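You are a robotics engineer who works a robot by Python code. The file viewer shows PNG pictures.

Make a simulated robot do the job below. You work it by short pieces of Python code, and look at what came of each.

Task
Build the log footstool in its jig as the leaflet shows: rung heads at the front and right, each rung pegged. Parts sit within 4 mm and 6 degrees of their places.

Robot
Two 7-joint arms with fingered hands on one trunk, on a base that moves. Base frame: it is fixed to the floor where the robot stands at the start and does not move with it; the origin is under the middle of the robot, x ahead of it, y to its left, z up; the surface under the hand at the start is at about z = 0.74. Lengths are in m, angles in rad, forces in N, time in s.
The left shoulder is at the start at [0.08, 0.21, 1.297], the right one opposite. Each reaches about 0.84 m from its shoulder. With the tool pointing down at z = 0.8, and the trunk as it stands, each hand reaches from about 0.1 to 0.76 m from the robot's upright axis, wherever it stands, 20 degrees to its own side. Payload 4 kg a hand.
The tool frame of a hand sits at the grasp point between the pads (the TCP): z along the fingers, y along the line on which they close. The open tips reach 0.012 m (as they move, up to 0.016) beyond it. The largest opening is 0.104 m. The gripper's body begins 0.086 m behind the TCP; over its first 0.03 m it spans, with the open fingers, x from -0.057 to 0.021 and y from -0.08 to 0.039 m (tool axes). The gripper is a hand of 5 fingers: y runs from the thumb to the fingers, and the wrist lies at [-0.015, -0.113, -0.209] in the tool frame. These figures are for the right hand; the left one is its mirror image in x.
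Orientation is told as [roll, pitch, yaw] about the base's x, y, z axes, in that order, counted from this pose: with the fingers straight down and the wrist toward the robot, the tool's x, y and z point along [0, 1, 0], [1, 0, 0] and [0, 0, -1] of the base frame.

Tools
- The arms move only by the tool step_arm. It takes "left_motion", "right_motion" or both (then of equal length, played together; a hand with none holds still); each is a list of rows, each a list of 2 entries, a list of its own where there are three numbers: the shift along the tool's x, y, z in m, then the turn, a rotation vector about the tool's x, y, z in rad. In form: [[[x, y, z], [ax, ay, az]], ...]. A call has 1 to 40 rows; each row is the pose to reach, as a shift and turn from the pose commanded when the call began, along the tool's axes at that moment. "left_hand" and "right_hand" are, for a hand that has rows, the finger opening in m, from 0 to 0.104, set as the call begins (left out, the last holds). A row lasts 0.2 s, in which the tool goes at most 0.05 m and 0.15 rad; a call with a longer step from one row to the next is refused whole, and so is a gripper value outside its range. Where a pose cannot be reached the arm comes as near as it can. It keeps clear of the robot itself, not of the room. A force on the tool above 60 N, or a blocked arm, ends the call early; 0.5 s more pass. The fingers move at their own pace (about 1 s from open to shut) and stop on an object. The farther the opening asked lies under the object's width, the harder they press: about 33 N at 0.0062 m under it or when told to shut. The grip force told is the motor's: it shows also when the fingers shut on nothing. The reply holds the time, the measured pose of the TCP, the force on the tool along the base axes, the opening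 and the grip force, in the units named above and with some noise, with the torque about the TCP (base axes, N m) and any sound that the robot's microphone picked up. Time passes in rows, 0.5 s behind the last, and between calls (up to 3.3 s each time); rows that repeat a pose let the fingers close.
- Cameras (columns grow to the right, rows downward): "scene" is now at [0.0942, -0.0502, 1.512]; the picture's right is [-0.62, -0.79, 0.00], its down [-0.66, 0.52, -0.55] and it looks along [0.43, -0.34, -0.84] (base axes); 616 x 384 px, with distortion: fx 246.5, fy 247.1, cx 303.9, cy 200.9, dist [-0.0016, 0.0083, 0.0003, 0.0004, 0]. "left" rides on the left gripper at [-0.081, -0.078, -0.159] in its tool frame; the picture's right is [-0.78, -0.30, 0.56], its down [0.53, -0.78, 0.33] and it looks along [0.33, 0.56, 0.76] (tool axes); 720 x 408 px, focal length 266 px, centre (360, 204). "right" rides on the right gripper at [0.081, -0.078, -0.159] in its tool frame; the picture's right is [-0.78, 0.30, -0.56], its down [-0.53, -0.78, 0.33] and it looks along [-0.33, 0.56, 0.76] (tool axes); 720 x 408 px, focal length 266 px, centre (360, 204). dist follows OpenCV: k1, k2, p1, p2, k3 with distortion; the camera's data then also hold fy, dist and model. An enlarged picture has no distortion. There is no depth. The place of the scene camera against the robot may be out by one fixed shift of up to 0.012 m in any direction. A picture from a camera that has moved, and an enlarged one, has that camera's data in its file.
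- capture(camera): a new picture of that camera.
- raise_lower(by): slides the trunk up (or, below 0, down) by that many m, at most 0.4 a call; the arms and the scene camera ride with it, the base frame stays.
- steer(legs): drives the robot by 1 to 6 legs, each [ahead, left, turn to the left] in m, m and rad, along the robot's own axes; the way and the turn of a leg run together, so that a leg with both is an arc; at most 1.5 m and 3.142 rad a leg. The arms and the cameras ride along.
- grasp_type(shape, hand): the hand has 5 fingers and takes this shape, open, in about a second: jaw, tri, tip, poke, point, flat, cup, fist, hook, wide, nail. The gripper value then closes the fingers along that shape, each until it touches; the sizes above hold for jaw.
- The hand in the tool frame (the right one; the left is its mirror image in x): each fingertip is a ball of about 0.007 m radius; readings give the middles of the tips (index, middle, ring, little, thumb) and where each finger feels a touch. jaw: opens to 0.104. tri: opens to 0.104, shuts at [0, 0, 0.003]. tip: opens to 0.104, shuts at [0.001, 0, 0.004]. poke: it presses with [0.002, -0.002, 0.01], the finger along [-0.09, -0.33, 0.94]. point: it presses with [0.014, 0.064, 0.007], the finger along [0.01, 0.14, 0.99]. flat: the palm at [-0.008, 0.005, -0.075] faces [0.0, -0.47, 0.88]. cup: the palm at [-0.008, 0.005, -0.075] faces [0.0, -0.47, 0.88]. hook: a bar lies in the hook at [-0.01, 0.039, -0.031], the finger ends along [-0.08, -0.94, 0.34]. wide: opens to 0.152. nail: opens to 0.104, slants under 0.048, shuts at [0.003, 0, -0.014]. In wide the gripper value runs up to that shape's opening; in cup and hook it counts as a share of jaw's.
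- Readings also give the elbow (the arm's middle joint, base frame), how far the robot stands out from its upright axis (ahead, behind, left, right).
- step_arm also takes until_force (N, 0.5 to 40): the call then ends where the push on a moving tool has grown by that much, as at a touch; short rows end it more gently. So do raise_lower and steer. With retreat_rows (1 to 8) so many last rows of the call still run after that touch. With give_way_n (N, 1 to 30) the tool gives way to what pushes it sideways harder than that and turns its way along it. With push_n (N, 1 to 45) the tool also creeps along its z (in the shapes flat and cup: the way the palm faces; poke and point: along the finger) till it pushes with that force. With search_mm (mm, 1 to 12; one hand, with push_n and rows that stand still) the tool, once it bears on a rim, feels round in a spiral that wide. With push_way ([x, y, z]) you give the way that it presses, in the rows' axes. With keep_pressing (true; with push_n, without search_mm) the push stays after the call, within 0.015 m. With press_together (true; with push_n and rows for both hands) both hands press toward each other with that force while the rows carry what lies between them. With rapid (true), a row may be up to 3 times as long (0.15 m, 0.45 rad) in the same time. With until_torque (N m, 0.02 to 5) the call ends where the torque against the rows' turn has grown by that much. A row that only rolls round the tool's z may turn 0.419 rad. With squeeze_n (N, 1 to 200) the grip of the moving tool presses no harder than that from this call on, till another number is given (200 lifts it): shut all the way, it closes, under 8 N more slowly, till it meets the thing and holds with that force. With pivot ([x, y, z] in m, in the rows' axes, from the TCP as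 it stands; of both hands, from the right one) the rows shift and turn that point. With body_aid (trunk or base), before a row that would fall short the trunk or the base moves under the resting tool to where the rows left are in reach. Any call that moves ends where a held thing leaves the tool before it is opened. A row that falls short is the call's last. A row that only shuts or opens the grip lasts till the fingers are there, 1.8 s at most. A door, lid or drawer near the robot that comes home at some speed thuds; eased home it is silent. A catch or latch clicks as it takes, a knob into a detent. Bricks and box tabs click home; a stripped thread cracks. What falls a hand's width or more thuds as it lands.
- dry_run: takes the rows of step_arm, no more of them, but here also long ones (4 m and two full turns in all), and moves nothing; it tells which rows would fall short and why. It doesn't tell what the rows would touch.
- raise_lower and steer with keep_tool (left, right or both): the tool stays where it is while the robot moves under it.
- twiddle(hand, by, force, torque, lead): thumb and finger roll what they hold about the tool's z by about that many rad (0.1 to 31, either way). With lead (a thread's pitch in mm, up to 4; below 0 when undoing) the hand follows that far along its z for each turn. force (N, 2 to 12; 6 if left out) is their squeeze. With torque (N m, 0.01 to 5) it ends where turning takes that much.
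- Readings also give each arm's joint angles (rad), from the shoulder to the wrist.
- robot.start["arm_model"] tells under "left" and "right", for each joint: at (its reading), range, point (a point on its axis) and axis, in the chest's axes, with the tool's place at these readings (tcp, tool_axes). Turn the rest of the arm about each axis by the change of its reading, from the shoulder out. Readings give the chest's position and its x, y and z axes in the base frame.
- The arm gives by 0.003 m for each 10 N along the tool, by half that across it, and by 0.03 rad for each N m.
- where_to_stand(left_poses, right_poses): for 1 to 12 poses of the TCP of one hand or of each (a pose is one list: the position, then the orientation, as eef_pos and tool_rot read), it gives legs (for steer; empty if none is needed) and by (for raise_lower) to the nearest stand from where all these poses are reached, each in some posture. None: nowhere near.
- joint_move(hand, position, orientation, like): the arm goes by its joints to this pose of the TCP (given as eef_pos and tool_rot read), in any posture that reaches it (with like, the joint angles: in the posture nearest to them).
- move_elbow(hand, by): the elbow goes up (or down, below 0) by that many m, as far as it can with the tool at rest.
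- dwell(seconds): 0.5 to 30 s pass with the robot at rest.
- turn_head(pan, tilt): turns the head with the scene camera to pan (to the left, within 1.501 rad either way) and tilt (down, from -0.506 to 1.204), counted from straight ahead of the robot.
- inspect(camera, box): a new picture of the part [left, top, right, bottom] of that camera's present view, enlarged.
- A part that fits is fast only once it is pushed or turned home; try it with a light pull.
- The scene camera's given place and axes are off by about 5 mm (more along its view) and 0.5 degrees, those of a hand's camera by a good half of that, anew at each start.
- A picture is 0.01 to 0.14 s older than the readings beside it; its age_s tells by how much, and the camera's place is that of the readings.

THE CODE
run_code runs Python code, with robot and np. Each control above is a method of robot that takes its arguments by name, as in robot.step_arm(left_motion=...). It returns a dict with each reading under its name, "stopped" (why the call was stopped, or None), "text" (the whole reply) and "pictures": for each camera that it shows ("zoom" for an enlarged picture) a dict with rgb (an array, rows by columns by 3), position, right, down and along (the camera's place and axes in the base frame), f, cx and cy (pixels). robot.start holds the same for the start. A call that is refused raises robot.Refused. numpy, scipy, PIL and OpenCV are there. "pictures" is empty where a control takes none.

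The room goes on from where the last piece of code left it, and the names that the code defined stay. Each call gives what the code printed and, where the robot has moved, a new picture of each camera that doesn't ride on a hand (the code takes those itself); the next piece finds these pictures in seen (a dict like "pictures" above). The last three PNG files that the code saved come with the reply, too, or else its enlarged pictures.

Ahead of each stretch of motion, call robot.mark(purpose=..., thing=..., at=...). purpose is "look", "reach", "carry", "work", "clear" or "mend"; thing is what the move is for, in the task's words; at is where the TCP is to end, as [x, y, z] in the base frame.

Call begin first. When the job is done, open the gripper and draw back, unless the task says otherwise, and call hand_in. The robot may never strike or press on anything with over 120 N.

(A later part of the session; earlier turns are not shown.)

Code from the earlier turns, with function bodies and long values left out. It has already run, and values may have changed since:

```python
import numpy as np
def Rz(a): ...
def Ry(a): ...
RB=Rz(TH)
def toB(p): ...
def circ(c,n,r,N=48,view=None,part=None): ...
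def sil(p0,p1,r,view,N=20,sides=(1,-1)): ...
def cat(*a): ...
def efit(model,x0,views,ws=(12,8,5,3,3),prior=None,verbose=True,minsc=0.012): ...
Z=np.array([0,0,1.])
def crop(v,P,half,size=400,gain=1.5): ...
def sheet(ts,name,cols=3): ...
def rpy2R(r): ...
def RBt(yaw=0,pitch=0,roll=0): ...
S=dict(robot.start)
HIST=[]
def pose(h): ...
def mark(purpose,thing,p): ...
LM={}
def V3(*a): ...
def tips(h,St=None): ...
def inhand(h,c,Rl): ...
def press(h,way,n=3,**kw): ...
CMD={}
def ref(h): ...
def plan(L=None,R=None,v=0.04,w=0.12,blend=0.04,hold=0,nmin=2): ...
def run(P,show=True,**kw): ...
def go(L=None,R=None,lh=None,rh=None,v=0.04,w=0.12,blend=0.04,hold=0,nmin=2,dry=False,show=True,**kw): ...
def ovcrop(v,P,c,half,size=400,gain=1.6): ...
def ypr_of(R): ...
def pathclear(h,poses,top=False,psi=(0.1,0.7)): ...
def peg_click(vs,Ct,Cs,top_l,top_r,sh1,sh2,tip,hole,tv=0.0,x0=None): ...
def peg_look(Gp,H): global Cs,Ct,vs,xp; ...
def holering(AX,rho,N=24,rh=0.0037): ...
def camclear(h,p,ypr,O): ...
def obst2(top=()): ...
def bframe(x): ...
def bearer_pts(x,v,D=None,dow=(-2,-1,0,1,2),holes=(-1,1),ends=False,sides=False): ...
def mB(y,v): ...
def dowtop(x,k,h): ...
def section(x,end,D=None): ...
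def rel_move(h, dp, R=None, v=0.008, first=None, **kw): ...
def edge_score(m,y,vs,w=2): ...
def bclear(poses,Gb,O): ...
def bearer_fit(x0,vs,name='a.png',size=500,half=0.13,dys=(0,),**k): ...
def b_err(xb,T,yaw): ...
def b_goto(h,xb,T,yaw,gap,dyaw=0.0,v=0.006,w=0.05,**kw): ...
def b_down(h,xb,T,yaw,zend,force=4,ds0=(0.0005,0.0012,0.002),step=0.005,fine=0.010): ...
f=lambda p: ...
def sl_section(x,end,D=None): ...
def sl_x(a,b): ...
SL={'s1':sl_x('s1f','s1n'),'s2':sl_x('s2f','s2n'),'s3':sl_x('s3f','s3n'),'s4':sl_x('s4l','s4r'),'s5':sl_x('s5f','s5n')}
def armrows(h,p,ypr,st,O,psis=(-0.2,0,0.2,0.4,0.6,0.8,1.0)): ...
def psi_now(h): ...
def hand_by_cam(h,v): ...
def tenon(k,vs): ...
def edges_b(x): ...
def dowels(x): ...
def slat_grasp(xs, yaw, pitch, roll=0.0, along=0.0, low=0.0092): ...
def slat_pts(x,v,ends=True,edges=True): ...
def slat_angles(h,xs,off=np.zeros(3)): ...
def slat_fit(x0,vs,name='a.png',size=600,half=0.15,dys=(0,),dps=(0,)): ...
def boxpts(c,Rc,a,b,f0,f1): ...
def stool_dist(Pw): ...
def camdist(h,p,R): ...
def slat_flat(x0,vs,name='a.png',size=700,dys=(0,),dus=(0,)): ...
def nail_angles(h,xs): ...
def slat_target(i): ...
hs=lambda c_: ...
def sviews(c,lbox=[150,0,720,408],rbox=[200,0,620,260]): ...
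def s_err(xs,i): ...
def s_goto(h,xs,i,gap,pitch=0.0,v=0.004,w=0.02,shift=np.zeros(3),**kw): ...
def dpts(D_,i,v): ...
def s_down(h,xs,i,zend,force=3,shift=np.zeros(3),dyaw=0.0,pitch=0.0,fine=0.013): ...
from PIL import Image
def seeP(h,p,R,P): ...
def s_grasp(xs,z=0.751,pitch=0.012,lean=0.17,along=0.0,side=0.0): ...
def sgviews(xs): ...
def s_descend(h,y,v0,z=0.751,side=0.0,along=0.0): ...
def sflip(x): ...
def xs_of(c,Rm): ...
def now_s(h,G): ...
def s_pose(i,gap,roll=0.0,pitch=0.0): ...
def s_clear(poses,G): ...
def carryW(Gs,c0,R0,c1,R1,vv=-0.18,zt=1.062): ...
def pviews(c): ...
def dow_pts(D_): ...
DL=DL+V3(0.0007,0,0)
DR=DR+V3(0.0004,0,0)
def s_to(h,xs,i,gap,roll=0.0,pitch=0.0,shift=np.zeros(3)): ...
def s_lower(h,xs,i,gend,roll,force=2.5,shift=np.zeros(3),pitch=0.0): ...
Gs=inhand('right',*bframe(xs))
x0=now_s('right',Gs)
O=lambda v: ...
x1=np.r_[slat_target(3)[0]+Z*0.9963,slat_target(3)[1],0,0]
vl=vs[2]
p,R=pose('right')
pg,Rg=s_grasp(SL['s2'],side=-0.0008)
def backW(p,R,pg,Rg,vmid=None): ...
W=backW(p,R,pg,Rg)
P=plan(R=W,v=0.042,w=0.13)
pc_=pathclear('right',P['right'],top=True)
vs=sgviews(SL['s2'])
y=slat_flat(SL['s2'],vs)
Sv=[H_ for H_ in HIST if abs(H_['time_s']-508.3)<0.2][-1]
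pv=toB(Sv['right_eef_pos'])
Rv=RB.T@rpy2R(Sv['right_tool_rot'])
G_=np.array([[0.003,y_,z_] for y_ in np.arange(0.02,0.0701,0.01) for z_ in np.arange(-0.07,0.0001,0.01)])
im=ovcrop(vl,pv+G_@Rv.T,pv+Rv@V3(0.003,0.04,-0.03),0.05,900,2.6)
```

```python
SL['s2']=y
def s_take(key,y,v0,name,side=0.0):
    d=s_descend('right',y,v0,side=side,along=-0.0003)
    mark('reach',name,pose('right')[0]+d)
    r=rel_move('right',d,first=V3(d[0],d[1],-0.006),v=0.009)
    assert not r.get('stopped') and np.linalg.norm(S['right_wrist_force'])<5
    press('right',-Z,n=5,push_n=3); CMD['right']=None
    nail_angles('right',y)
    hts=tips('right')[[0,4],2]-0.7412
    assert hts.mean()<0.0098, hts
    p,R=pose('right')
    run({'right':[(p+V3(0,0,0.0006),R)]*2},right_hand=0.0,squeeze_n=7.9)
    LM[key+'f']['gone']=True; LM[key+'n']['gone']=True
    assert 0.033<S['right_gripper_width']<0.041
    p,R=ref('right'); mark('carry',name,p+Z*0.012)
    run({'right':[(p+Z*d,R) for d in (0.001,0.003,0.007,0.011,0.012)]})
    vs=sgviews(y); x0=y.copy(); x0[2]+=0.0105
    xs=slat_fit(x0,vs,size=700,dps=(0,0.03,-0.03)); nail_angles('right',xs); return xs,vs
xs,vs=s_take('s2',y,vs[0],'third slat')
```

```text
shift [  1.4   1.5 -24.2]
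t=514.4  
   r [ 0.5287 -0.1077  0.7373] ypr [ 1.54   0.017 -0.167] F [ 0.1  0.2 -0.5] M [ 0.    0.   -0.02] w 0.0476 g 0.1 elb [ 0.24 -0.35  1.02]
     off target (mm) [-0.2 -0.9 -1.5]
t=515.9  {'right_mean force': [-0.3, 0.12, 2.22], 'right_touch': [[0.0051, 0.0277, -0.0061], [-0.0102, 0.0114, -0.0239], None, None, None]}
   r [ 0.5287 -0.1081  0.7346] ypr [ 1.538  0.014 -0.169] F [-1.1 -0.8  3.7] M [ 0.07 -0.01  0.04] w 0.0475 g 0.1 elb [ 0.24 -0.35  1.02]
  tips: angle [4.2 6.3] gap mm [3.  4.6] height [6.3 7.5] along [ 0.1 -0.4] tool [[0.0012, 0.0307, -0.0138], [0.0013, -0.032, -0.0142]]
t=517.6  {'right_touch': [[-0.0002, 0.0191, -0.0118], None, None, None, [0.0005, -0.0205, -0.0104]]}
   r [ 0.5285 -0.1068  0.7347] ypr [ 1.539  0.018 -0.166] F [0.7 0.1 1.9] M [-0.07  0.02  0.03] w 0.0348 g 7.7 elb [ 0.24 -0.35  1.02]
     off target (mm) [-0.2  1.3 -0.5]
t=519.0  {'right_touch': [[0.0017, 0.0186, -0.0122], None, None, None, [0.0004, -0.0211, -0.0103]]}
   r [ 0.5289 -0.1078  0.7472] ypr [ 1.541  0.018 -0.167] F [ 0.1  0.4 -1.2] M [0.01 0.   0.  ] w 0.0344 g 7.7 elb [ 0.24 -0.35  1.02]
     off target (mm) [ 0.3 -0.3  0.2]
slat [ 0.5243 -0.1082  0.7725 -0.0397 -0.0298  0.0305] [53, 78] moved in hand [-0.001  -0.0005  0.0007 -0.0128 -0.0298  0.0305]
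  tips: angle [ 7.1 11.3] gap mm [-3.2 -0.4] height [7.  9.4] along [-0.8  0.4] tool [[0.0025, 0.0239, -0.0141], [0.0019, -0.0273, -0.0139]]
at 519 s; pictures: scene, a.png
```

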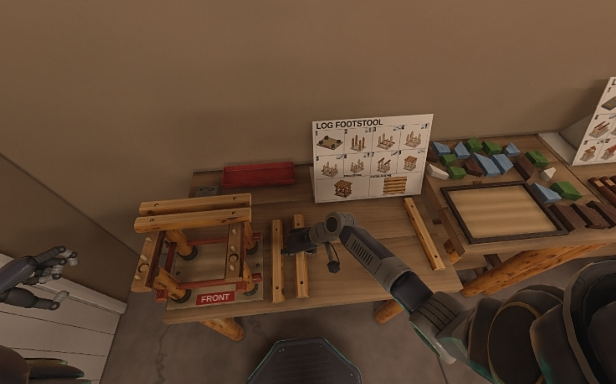

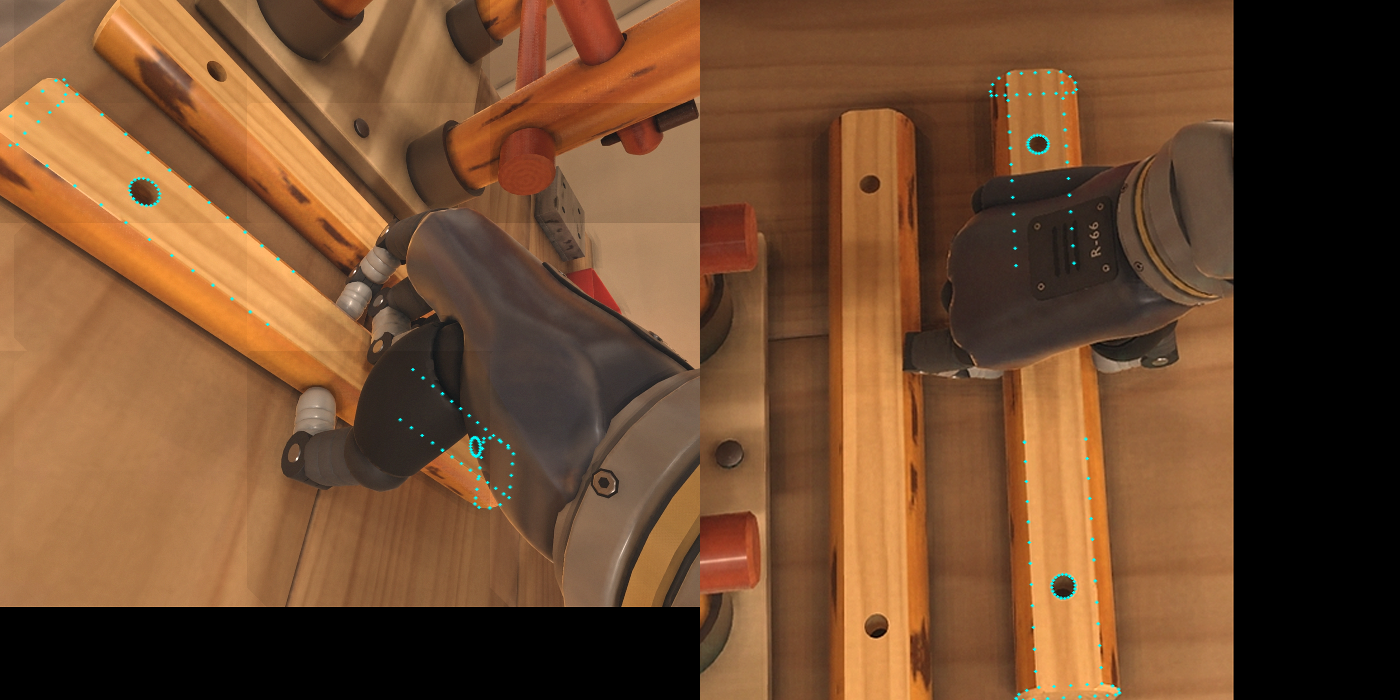

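```python
def s_carry(xs,i,name,gap=0.009,roll=-0.14,pitch=-0.02,vv=-0.18):
    global Gs
    xsf=sflip(xs); c0,R0=bframe(xsf); Gs=inhand('right',c0,R0); c1,R1=s_pose(i,gap,roll,pitch)
    W=carryW(Gs,c0,R0,c1,R1,vv=vv); P=plan(R=W,v=0.028,w=0.11); cl=s_clear(P['right'],Gs); pc_=pathclear('right',P['right'],top=True); print(len(cl),cl,pc_.min(1))
    assert min(cl[:-3])>0.022 and pc_[1].min()>0.10
    mark('carry',name,W[-1][0])
    go(R=W,v=0.028,w=0.11)
    x0=now_s('right',Gs); vs=pviews(x0[:3]); x0[5]+=0.04; x0[4]+=0.02; xs=slat_fit(x0,vs,dys=(0,0.03,-0.03),dps=(0,0.03,-0.03)); s_err(xs,i); nail_angles('right',xs); return xs,vs
xs,vs=s_carry(xs,2,'third slat')
```

```text
26 [0.093, 0.098, 0.103, 0.101, 0.093, 0.085, 0.078, 0.073, 0.068, 0.064, 0.055, 0.039, 0.023, 0.029, 0.037, 0.042, 0.044, 0.043, 0.042, 0.041, 0.039, 0.038, 0.033, 0.018, 0.006, 0.002] [0.121 0.141]
t=525.1  {'right_touch': [[0.0002, 0.0197, -0.0114], None, None, None, [-0.0015, -0.0201, -0.0101]]}
   r [0.499  0.1513 0.9998] ypr [ 0.019 -0.094 -0.112] F [-0.4 -0.1 -1.2] M [ 0.04 -0.02 -0.02] w 0.0345 g 8.1 elb [ 0.35 -0.14  1.12]
     off target (mm) [ 0.2 -0.6  1. ]
slat [ 0.4951  0.1549  1.026   1.5986  0.0029 -0.0993] [43, 36, 45] moved in hand [-0.0004  0.0004  0.0009  0.0168  0.0091  0.0026]
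  hole bottoms minus dowel tips (mm): left [-3.2 -1.8 10.4] right [ 1.1  0.2 11. ] pitch 0.003 roll -0.099
  tips: angle [7.2 9.8] gap mm [-2.3 -2.3] height [7.2 8.3] along [ 0.2 -0.6] tool [[0.0025, 0.0239, -0.0141], [0.0012, -0.0263, -0.0148]]
at 525 s; pictures: scene, a.png
```

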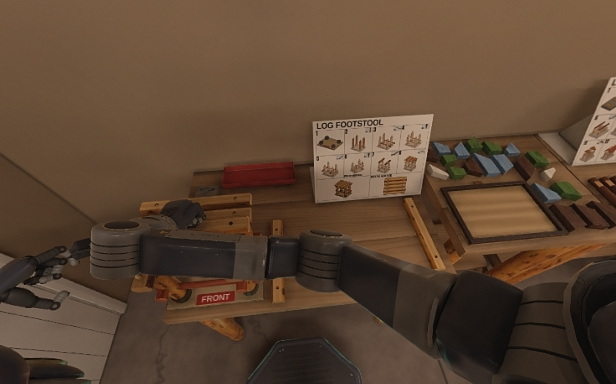

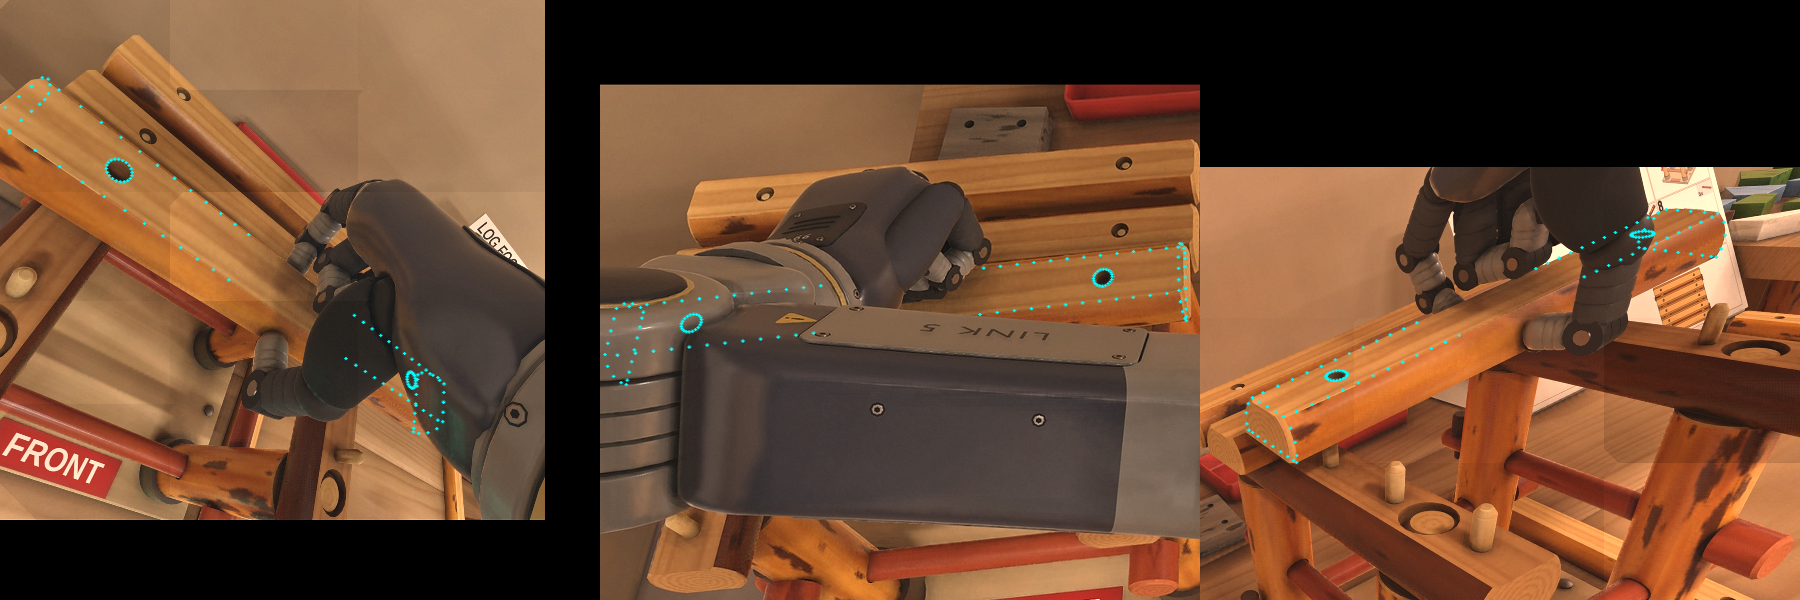

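```python
def dow_fit(D_,idx,vs,hole_idx=()):
    c=D_.mean(0)
    def mv(x): return c+V3(x[0],x[1],0)+(D_-c)@Rz(x[2]).T
    def m(x,v):
        D2=mv(x); return cat(*([sil(D2[i]+Z*0.003,D2[i]+Z*0.015,0.004,v,8) for i in idx]+[circ(D2[i]+Z*0.019,Z,0.0023,10) for i in hole_idx]))
    x=efit(m,np.zeros(3),vs,ws=(5,4,3,3),prior=[.001,.001,.008]); print(np.round(x,4)); return mv(x)
DL2=dow_fit(DL,(0,1),[vs[0],vs[2]],(3,4)); DR2=dow_fit(DR,(0,1),[vs[0],vs[2]])
vl=vs[2]
sheet([ovcrop(vl,dow_pts(DL2),DL[1],0.07,620,1.8),ovcrop(vl,dow_pts(DR2),DR[1],0.07,620,1.8),ovcrop(vs[0],dow_pts(DL2),DL[1],0.06,620,1.8),ovcrop(vs[0],dow_pts(DR2),DR[0],0.07,620,1.8),ovcrop(vs[1],dow_pts(DR2),DR[3]+Z*0.02,0.07,620,1.8),ovcrop(vs[0],dow_pts(DL2),DL[3]+Z*0.02,0.07,620,1.8)],'a.png')
```

```text
fit n [31, 37] of [52, 52] med 0.51 sd [0.     0.0001 0.0007]
[ 0.0004  0.0002 -0.0027]
  fit n [13, 26] of [32, 32] med 0.22 sd [0.0001 0.0003 0.004 ]
[ 0.0015 -0.0013  0.0353]
at 525 s; pictures: a.png
```

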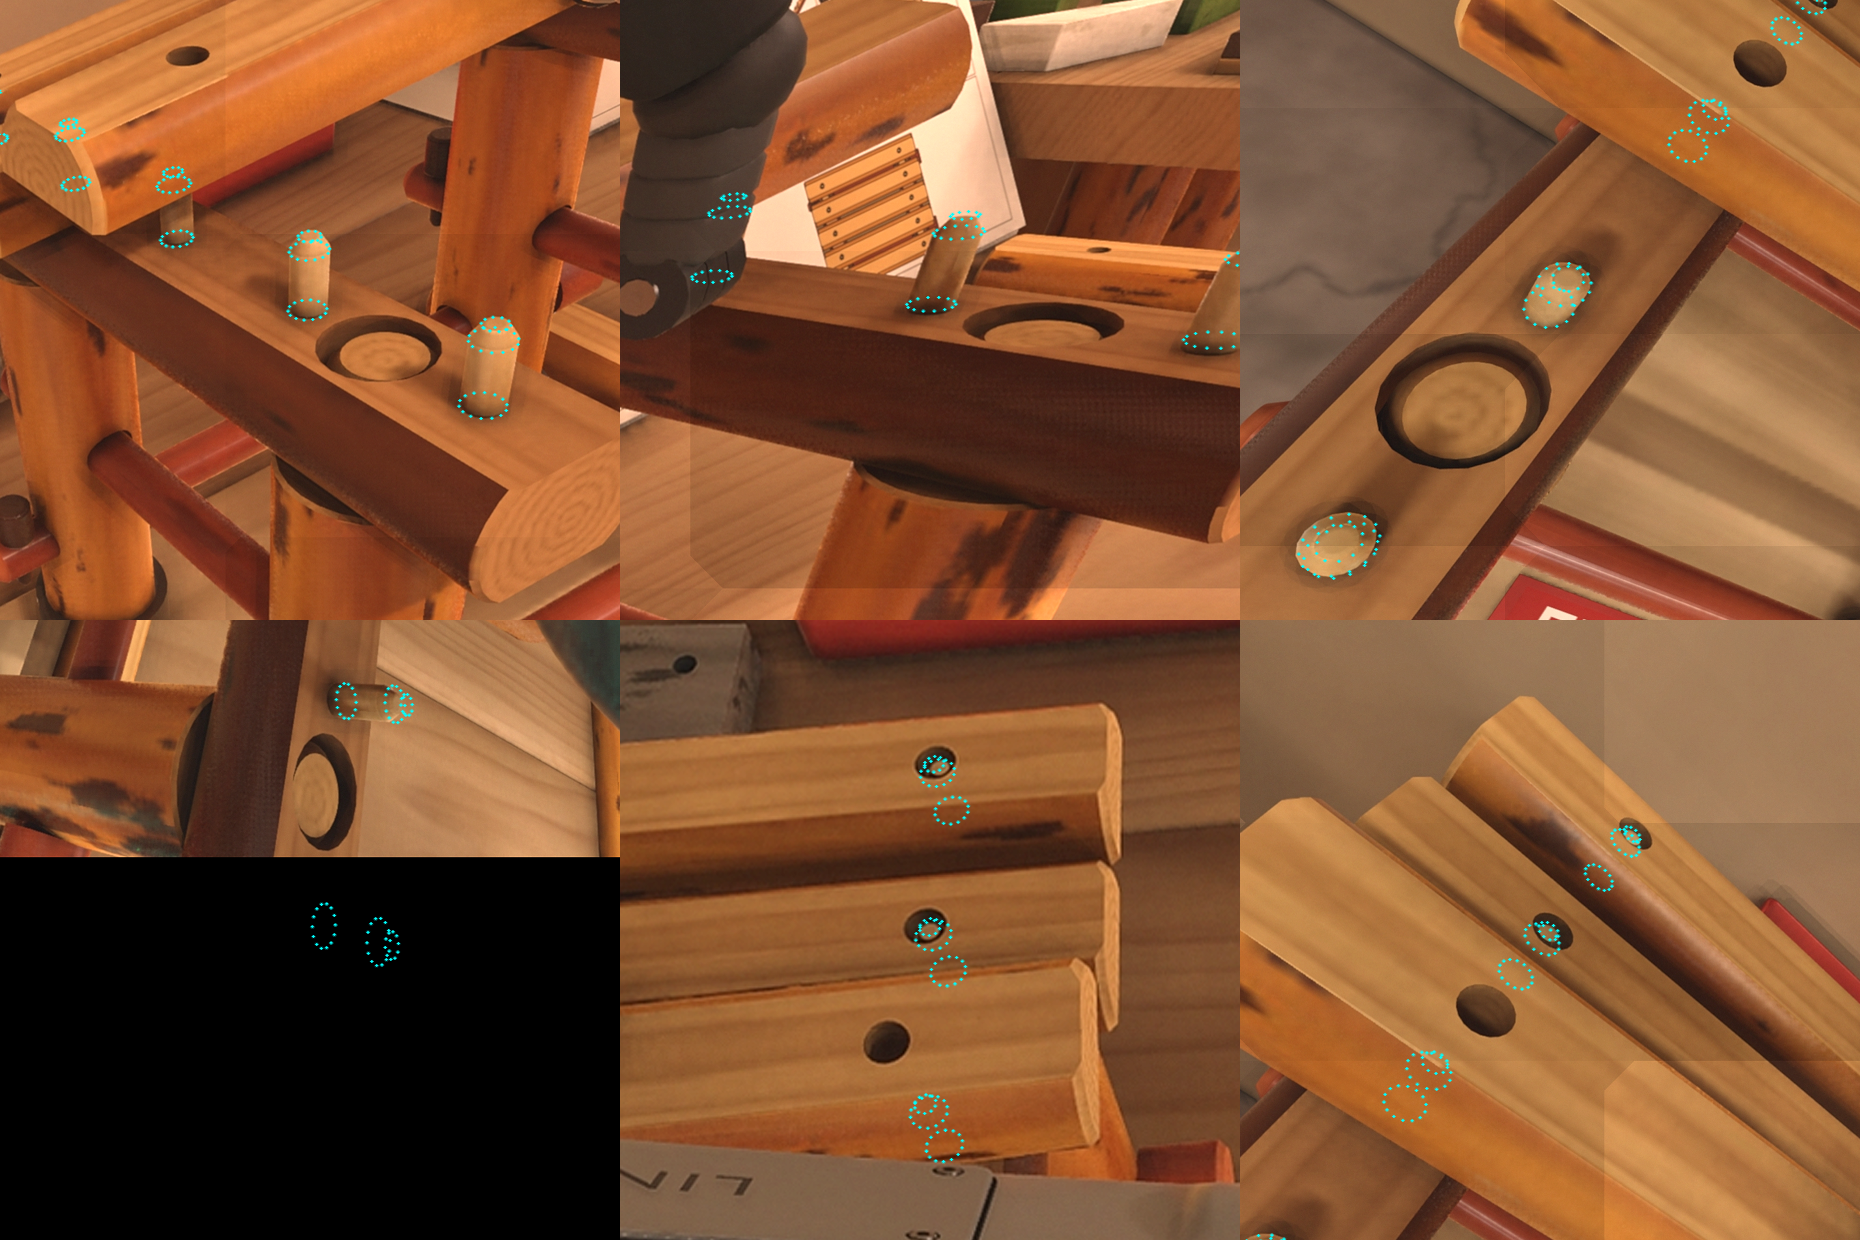

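```python
def dow_fit(D_,spec,vs):
    c=D_.mean(0)
    def mv(x): return c+V3(x[0],x[1],0)+(D_-c)@Rz(x[2]).T
    def m(x,v):
        D2=mv(x); idx,hid=spec[[id(a) for a in vs].index(id(v))]
        return cat(*([sil(D2[i]+Z*0.003,D2[i]+Z*0.015,0.004,v,8) for i in idx]+[circ(D2[i]+Z*0.019,Z,0.0023,14) for i in hid]))
    x=efit(m,np.zeros(3),vs,ws=(4,3,3,2),prior=[.0007,.0007,.004]); print(np.round(x,4)); return mv(x)
DR2=dow_fit(DR,[((1,),()),((),(3,4)),((0,1),())],vs)
DL2=dow_fit(DL,[((0,1),(3,4)),((),(4,)),((0,1),())],vs)
print(DL2,DR2)
sheet([ovcrop(vl,dow_pts(DR2),DR[1],0.07,620,1.8),ovcrop(vs[0],dow_pts(DR2),DR[1],0.04,620,1.8),ovcrop(vs[1],dow_pts(DR2),DR[3]+V3(0.02,0,0.02),0.05,620,1.8)],'a.png')
```

```text
fit n [3, 22, 24] of [16, 28, 32] med 0.28 sd [0.0001 0.0001 0.002 ]
[0.0002 0.     0.0006]
  fit n [29, 7, 28] of [60, 14, 32] med 0.3 sd [0.     0.     0.0006]
[ 0.0001  0.0001 -0.0086]
[[0.4055 0.2568 0.9762]
 [0.4515 0.2567 0.9763]
 [0.4975 0.2567 0.9764]
 [0.5435 0.2567 0.9765]
 [0.5895 0.2566 0.9766]] [[0.4069 0.0546 0.9762]
 [0.4529 0.0547 0.9763]
 [0.4989 0.0548 0.9763]
 [0.5449 0.0548 0.9764]
 [0.5909 0.0549 0.9764]]
at 525 s; pictures: a.png
```

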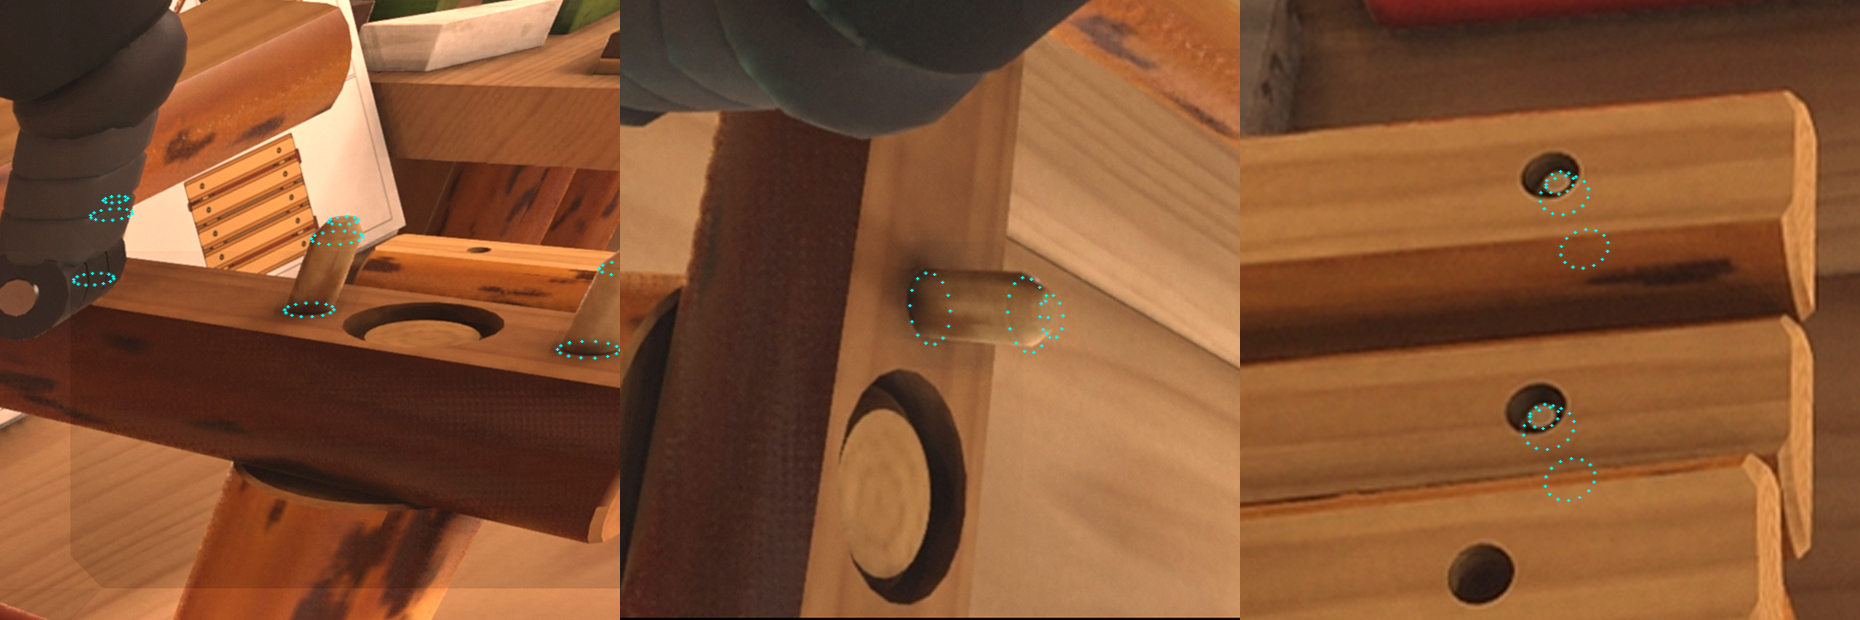

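```python
DL=DL2+V3(0.0002,0,0); DR=DR2+V3(0.0002,0,0)
def s_near(xs,i,name,gap=0.003,roll=-0.085):
    global Gs
    tg=s_to('right',xs,i,gap,roll); mark('carry',name,tg[0]); Gs=inhand('right',*bframe(xs))
    go(R=[tg],v=0.004,w=0.03,nmin=3)
    x0=now_s('right',Gs); vs=pviews(x0[:3]); xs=slat_fit(x0,vs,dys=(0,0.008,-0.008)); s_err(xs,i); nail_angles('right',xs); return xs,vs
xs,vs=s_near(xs,2,'third slat')
```

```text
t=526.3  {'right_touch': [[-0.0003, 0.0195, -0.0104], None, None, None, [-0.0008, -0.0193, -0.0086]]}
   r [0.5005 0.1526 0.9913] ypr [-0.005 -0.084 -0.116] F [ 0.4  0.  -1.8] M [-0.04 -0.02 -0.02] w 0.0345 g 7.6 elb [ 0.35 -0.13  1.13]
     off target (mm) [ 0.4  0.1 -0.2]
slat [ 0.4968  0.1564  1.0179  1.5756  0.0075 -0.0873] [43, 34, 57] moved in hand [-0.0002  0.      0.0004  0.0013  0.0006  0.002 ]
  hole bottoms minus dowel tips (mm): left [ 0.3 -0.5  1.8] right [-0.1  1.5  3.4] pitch 0.007 roll -0.087
  tips: angle [6.4 8.8] gap mm [-2.2 -2.5] height [6.8 7.8] along [ 0.2 -0.5] tool [[0.0025, 0.0239, -0.0141], [0.0012, -0.0263, -0.0148]]
at 526 s; pictures: scene, a.png
```

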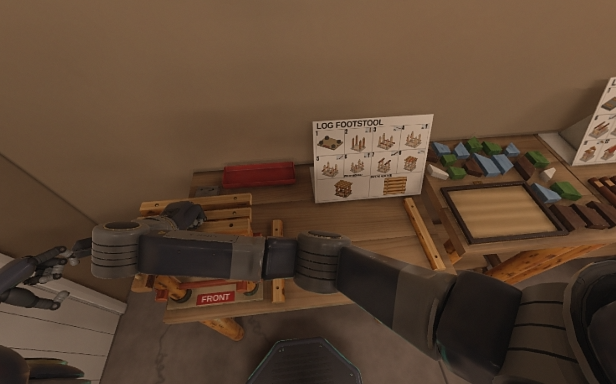

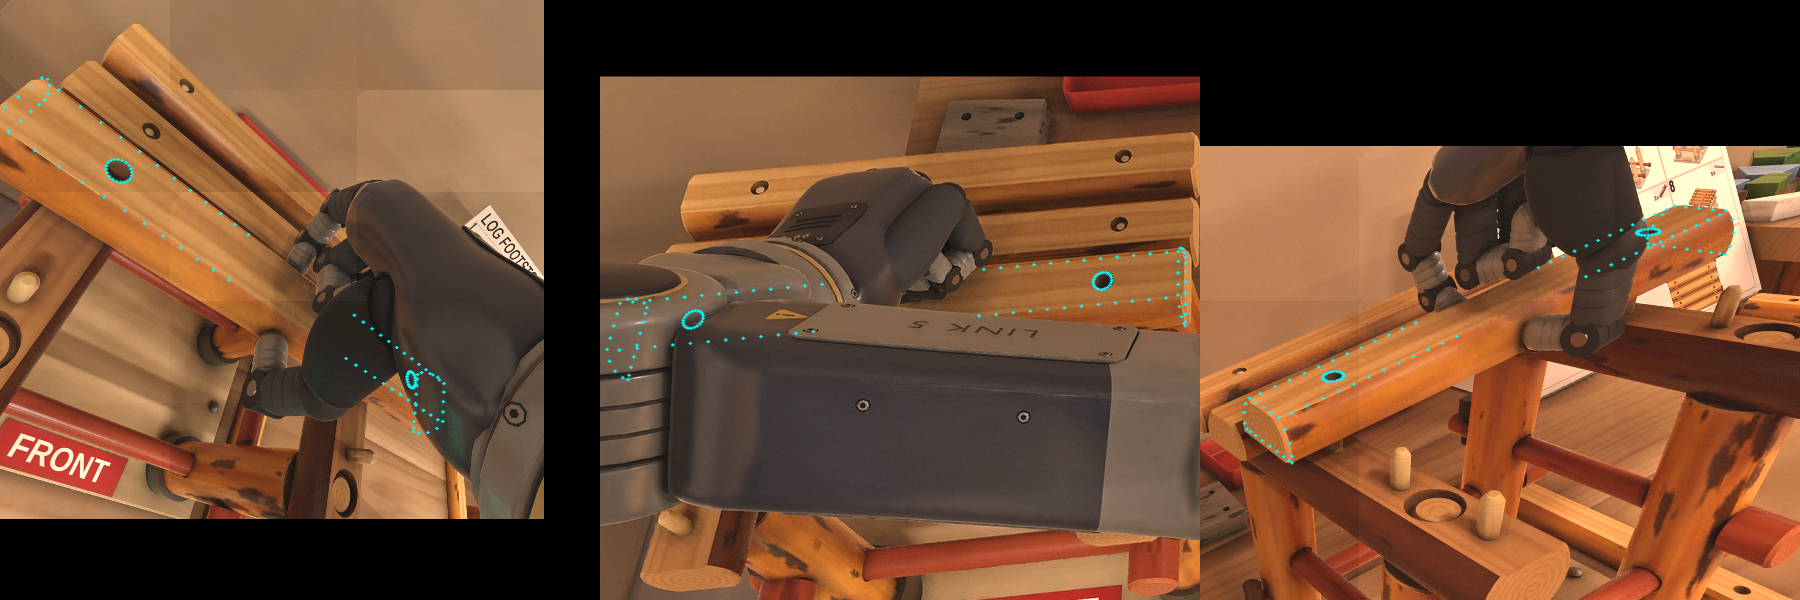

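```python
def s_eng(xs,i,name,gend=-0.0062,roll=-0.087,shift=V3(0,0.0002,0)):
    global Gs
    Gs=inhand('right',*bframe(xs)); mark('carry',name,pose('right')[0]-Z*0.009)
    s_lower('right',xs,i,gend,roll,shift=shift)
    x0=now_s('right',Gs); vs=pviews(x0[:3]); xs=slat_fit(x0,vs,dps=(0,0.02,-0.02,0.04,-0.04,-0.06,0.06)); s_err(xs,i); nail_angles('right',xs); return xs,vs
xs,vs=s_eng(xs,2,'third slat')
```

```text
t=528.3  {'right_touch': [[0.0003, 0.0204, -0.0111], None, None, None, [-0.0007, -0.0193, -0.0083]]}
   r [0.4996 0.1511 0.9842] ypr [-0.005 -0.076 -0.109] F [-0.   0.5 -0.2] M [-0.    0.01  0.  ] w 0.0345 g 8.0 elb [ 0.35 -0.13  1.12]
     off target (mm) [-0.6 -1.2  1.7]
slat [ 0.4967  0.1539  1.0092  1.5749 -0.053  -0.0856] [35, 39, 53] moved in hand [ 0.0006 -0.0008 -0.0016 -0.0013 -0.0534 -0.0063]
  hole bottoms minus dowel tips (mm): left [ 0.3 -1.9 -0.8] right [ -0.3   0.3 -11.3] pitch -0.053 roll -0.086
  tips: angle [ 9.8 12.6] gap mm [-2.5 -1.7] height [8.3 9.7] along [ 0.5 -0.4] tool [[0.0025, 0.0239, -0.0141], [0.0012, -0.0263, -0.0148]]
at 528 s; pictures: scene, a.png
```

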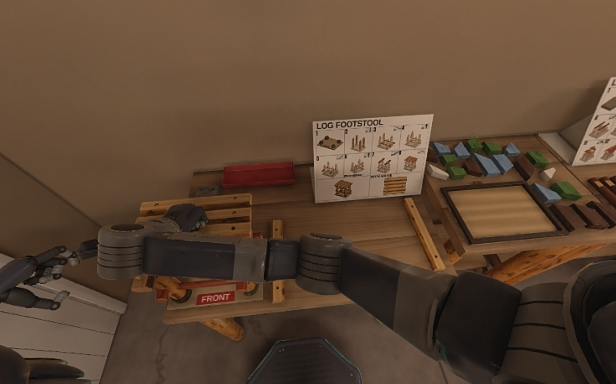

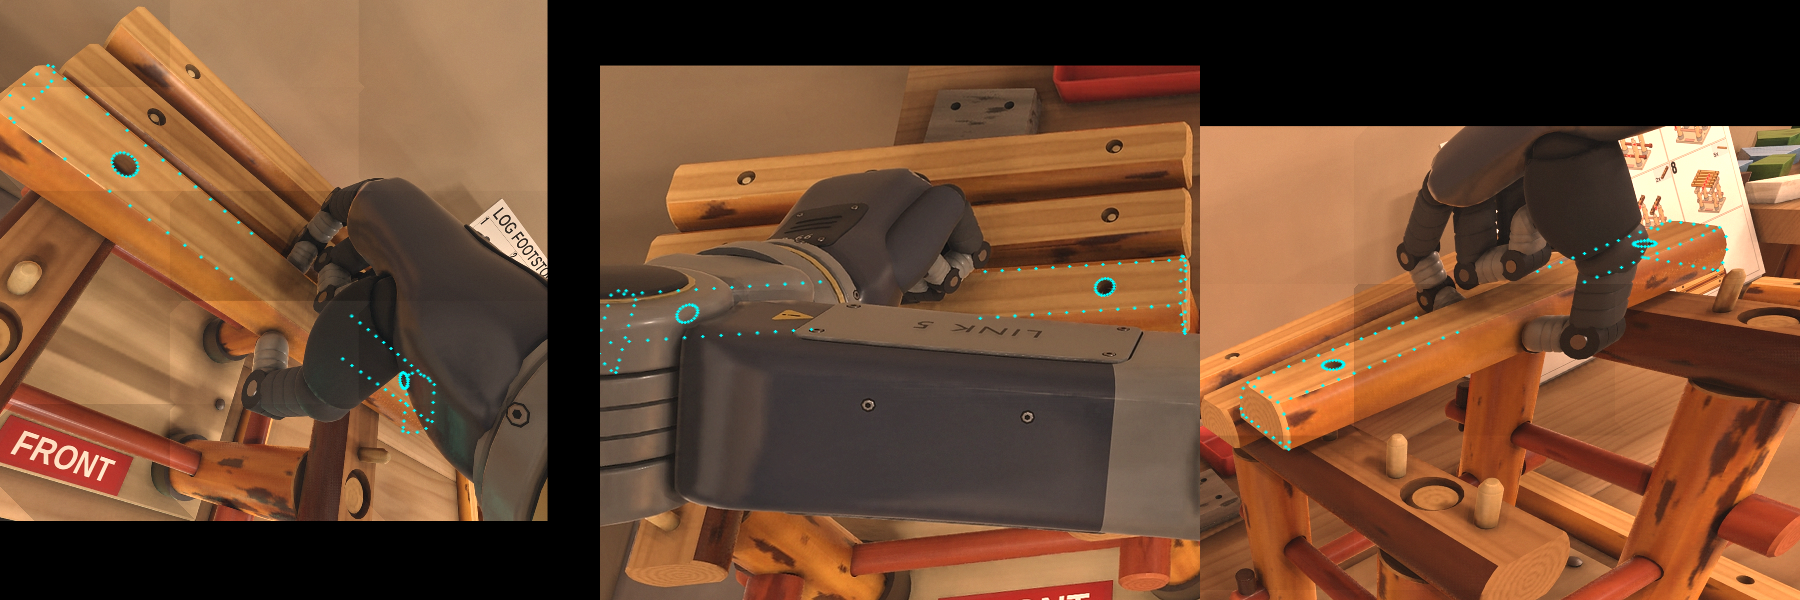

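```python
def s_release(i,name):
    p,R=ref('right'); mark('work',name,p+V3(-0.0015,0,0.0015))
    run({'right':[(p+V3(-0.0003,0.0002,0.0002),R),(p+V3(-0.001,0.0002,0.0008),R),(p+V3(-0.0018,0.0002,0.0015),R)]},right_hand=0.046)
    x1=np.r_[slat_target(i)[0]+Z*0.9963,slat_target(i)[1],0,0]; vs=pviews(x1[:3])
    xa=slat_fit(x1,vs,name=None); vl=vs[2]
    sheet([crop(vl,DL[i]+Z*0.015,0.06,620,2.4),crop(vs[1],DR[i]+Z*0.02,0.06,620,2.2),crop(vs[0],DL[i]+Z*0.02,0.05,620,2.6)],'a.png'); return xa,vs
p,R=ref('right'); mark('work','third slat',p+V3(0,0.0014,-0.0012))
run({'right':[(p+V3(0,0.0008,-0.0003),R),(p+V3(0,0.0014,-0.0012),R)]},until_force=3)
Gs=inhand('right',*bframe(xs)); vs=pviews(xs[:3]); xs=slat_fit(xs,vs,dps=(0,0.01,0.02)); e=s_err(xs,2)
if e[0][2]<-1.2 and e[1][2]<-1.2: xa,vs=s_release(2,'third slat')
```

```text
t=528.9  {'right_touch': [[0.0001, 0.0202, -0.0114], None, None, None, [-0.0008, -0.0202, -0.0092]]}
   r [0.499  0.1517 0.9824] ypr [-0.005 -0.076 -0.109] F [ 0.2 -0.5 -1.1] M [-0.04  0.01  0.02] w 0.0345 g 8.0 elb [ 0.35 -0.13  1.12]
     off target (mm) [-0.8 -1.3  0.2]
slat [ 0.4968  0.1553  1.0087  1.5727 -0.0187 -0.081 ] [19, 51, 65] moved in hand [ 0.0002  0.0014 -0.0005 -0.0022  0.0342  0.0047]
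  hole bottoms minus dowel tips (mm): left [ 0.6 -1.1 -4.7] right [-0.5  0.9 -8.4] pitch -0.019 roll -0.081
t=530.6  {'right_touch': [[0.0037, 0.0358, -0.0074], None, None, None, None]}
   r [0.4979 0.152  0.984 ] ypr [-0.007 -0.078 -0.107] F [-2.3  0.3  0.3] M [-0.02 -0.05 -0.02] w 0.0462 g 0.0 elb [ 0.35 -0.13  1.12]
     off target (mm) [ 0.3 -0.6  0.2]
slat [0.4993 0.1556 0.9964 1.5827 0.0007 0.0017] [41, 33, 49] moved in hand [ 0.0009 -0.0001  0.0001  0.0049  0.0007  0.0017]
at 531 s; pictures: scene, a.png
```

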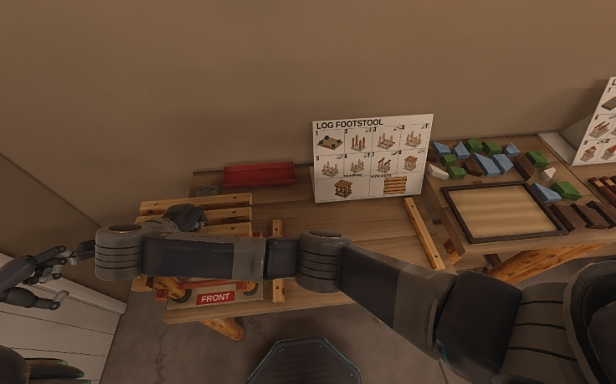

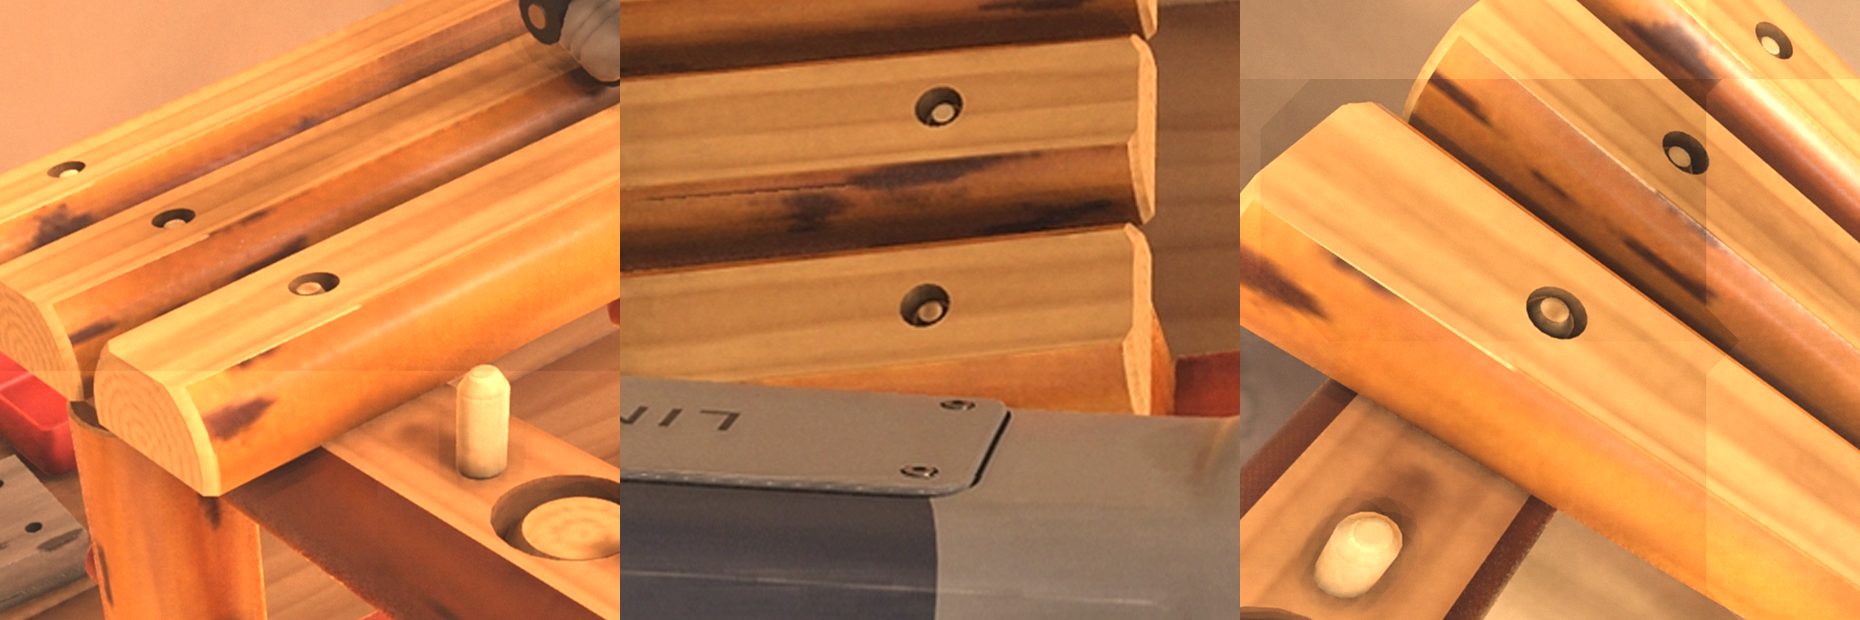

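```python
p,R=pose('right'); CMD['right']=None
pg,Rg=s_grasp(SL['s1'],side=-0.003)
W=[(p+V3(-0.004,0,0.05),R,0.02),(V3(0.515,-0.02,1.05),RBt(0.55,-0.05,-0.14),0.05),(V3(pg[0],-0.11,0.95),RBt(1.25,0,-0.17),0.05),(V3(pg[0],-0.075,0.80),Rg,0.035),(pg+Z*0.028,Rg)]
P=plan(R=W,v=0.04,w=0.13); pc_=pathclear('right',P['right'],top=True); print(len(P['right']),pc_.min(1)); assert pc_[1].min()>0.12
print(np.round(np.array([x[0] for x in P['right']]),3)[-10:])
mark('reach','fourth slat',W[-1][0])
go(R=W,v=0.04,w=0.13,rh=0.048)
print(S['right_fingertips'])
vs=sgviews(SL['s1']); y=slat_flat(SL['s1'],vs)
print(hand_by_cam('right',vs[0])[0]); nail_angles('right',y)
```

```text
19 [0.118 0.262]
[[ 0.519 -0.07   0.995]
 [ 0.52  -0.085  0.977]
 [ 0.521 -0.097  0.953]
 [ 0.522 -0.101  0.919]
 [ 0.522 -0.094  0.881]
 [ 0.522 -0.085  0.844]
 [ 0.522 -0.074  0.807]
 [ 0.522 -0.054  0.782]
 [ 0.522 -0.039  0.77 ]
 [ 0.522 -0.035  0.766]]
t=534.8  
   r [ 0.5242 -0.0346  0.7653] ypr [ 1.55   0.01  -0.173] F [0.2 0.1 0.6] M [-0.   -0.02 -0.03] w 0.0483 g 0.1 elb [ 0.28 -0.34  1.03]
     off target (mm) [ 1.9 -0.1 -0.8]
[[0.0007, 0.031, -0.0147], [-0.0084, -0.0043, -0.0471], [-0.0254, -0.0076, -0.0563], [-0.0358, -0.0097, -0.0606], [0.0007, -0.0322, -0.0139]]
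slat [ 0.5189 -0.0311  0.7613 -0.0227  0.      0.    ] [40, 52]
[ 0.5237 -0.0335  0.7658]
  tips: angle [50.7 43.8] gap mm [16.3 21.3] height [38.  37.9] along [2.  2.3] tool [[0.0007, 0.031, -0.0147], [0.0007, -0.0322, -0.0139]]
at 535 s; pictures: scene, a.png
```

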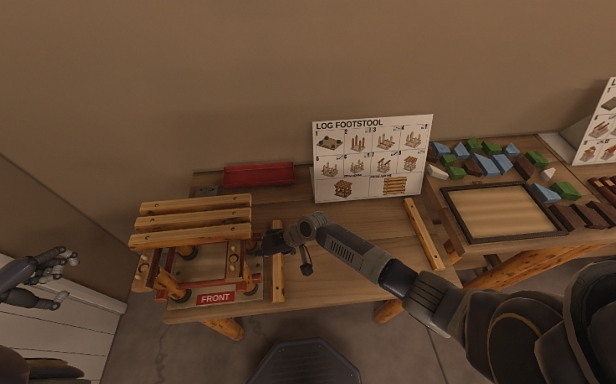

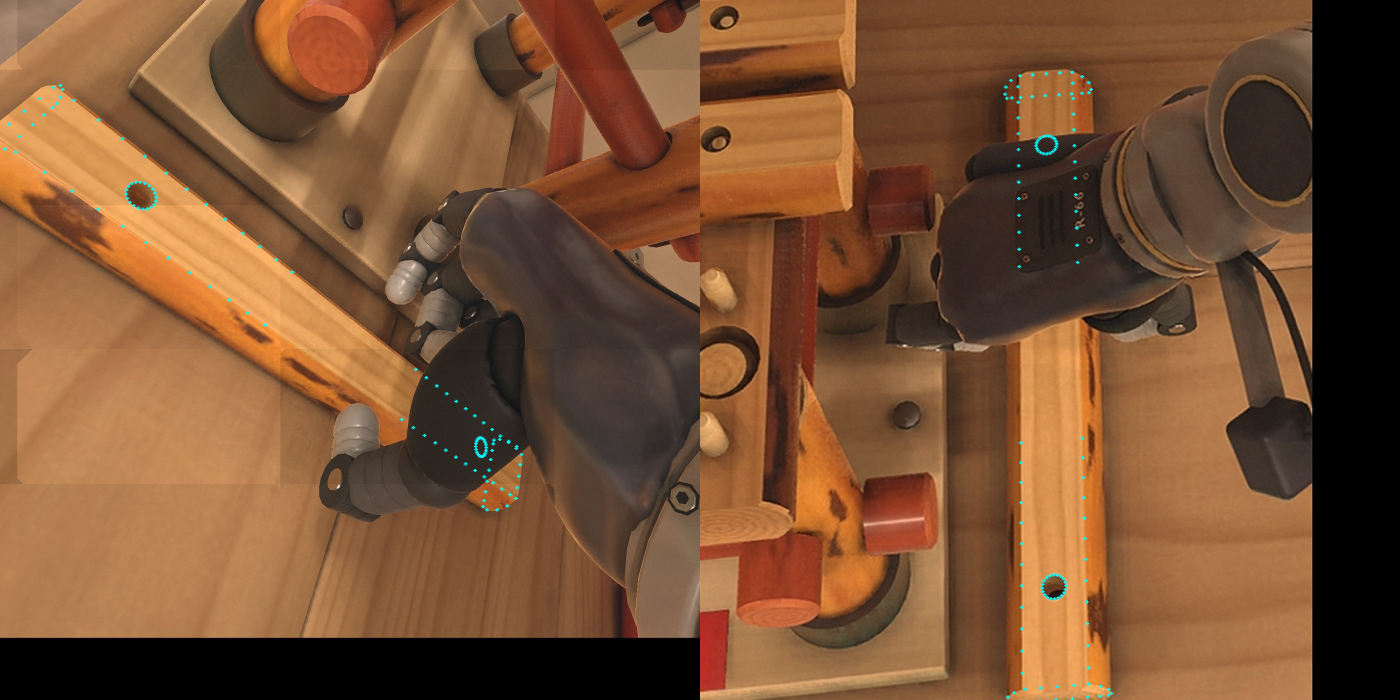

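```python
SL['s1']=y
d=s_descend('right',y,vs[0],side=-0.0026,along=-0.0003)
r0=ref('right'); R=r0[1]; p=r0[0]; dx=V3(d[0],d[1],0)
ps=[p+dx*0.6+Z*d[2]*0.15,p+dx+Z*d[2]*0.45,p+dx+Z*d[2]*0.72,p+dx+Z*(d[2]+0.004),p+dx+V3(0,-0.002,d[2]+0.002),p+dx+V3(0,-0.005,d[2]+0.001),p+dx+V3(0,-0.007,d[2])]
mark('reach','fourth slat',pose('right')[0]+d+V3(0,-0.007,0))
LM['s1f']['gone']=True; LM['s1n']['gone']=True
r=run({'right':[(q,R) for q in ps]},until_force=5)
vs=sgviews(y); x0=y.copy(); x0[1]-=0.005; y=slat_flat(x0,vs,dys=(0,0.03,-0.03),dus=(0,0.003,-0.003)); print(hand_by_cam('right',vs[0])[0]); nail_angles('right',y)
```

```text
shift [ -2.1   0.5 -28.6]
t=536.7 STOPPED: stopped in row 6 (right hand): the force on the tool changed by as much as was asked; the commanded pose now lies on the row's line, as far along as the tool got {'right_touch': [[0.0012, 0.0465, -0.0131], None, None, None, None], 'stopped in row 6 (right hand)': "the force on the tool changed by as much as was asked; the commanded pose now lies on the row's line, as far along as the tool got"}
   r [ 0.5209 -0.0314  0.7427] ypr [ 1.551  0.    -0.173] F [-0.4 -0.8  3.1] M [0.18 0.03 0.04] w 0.0472 g 0.0 elb [ 0.28 -0.34  1.03]
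     off target (mm) [-0.1  9.6  5.6]
slat [ 0.5183 -0.031   0.7613 -0.0274  0.      0.    ] [43, 45]
[ 0.5209 -0.0314  0.7427]
  tips: angle [21.2 18.6] gap mm [4.4 6.7] height [15.6 15. ] along [-1.2 -0.2] tool [[0.0011, 0.0303, -0.0146], [0.0007, -0.0322, -0.0139]]
at 537 s; pictures: scene, a.png
```

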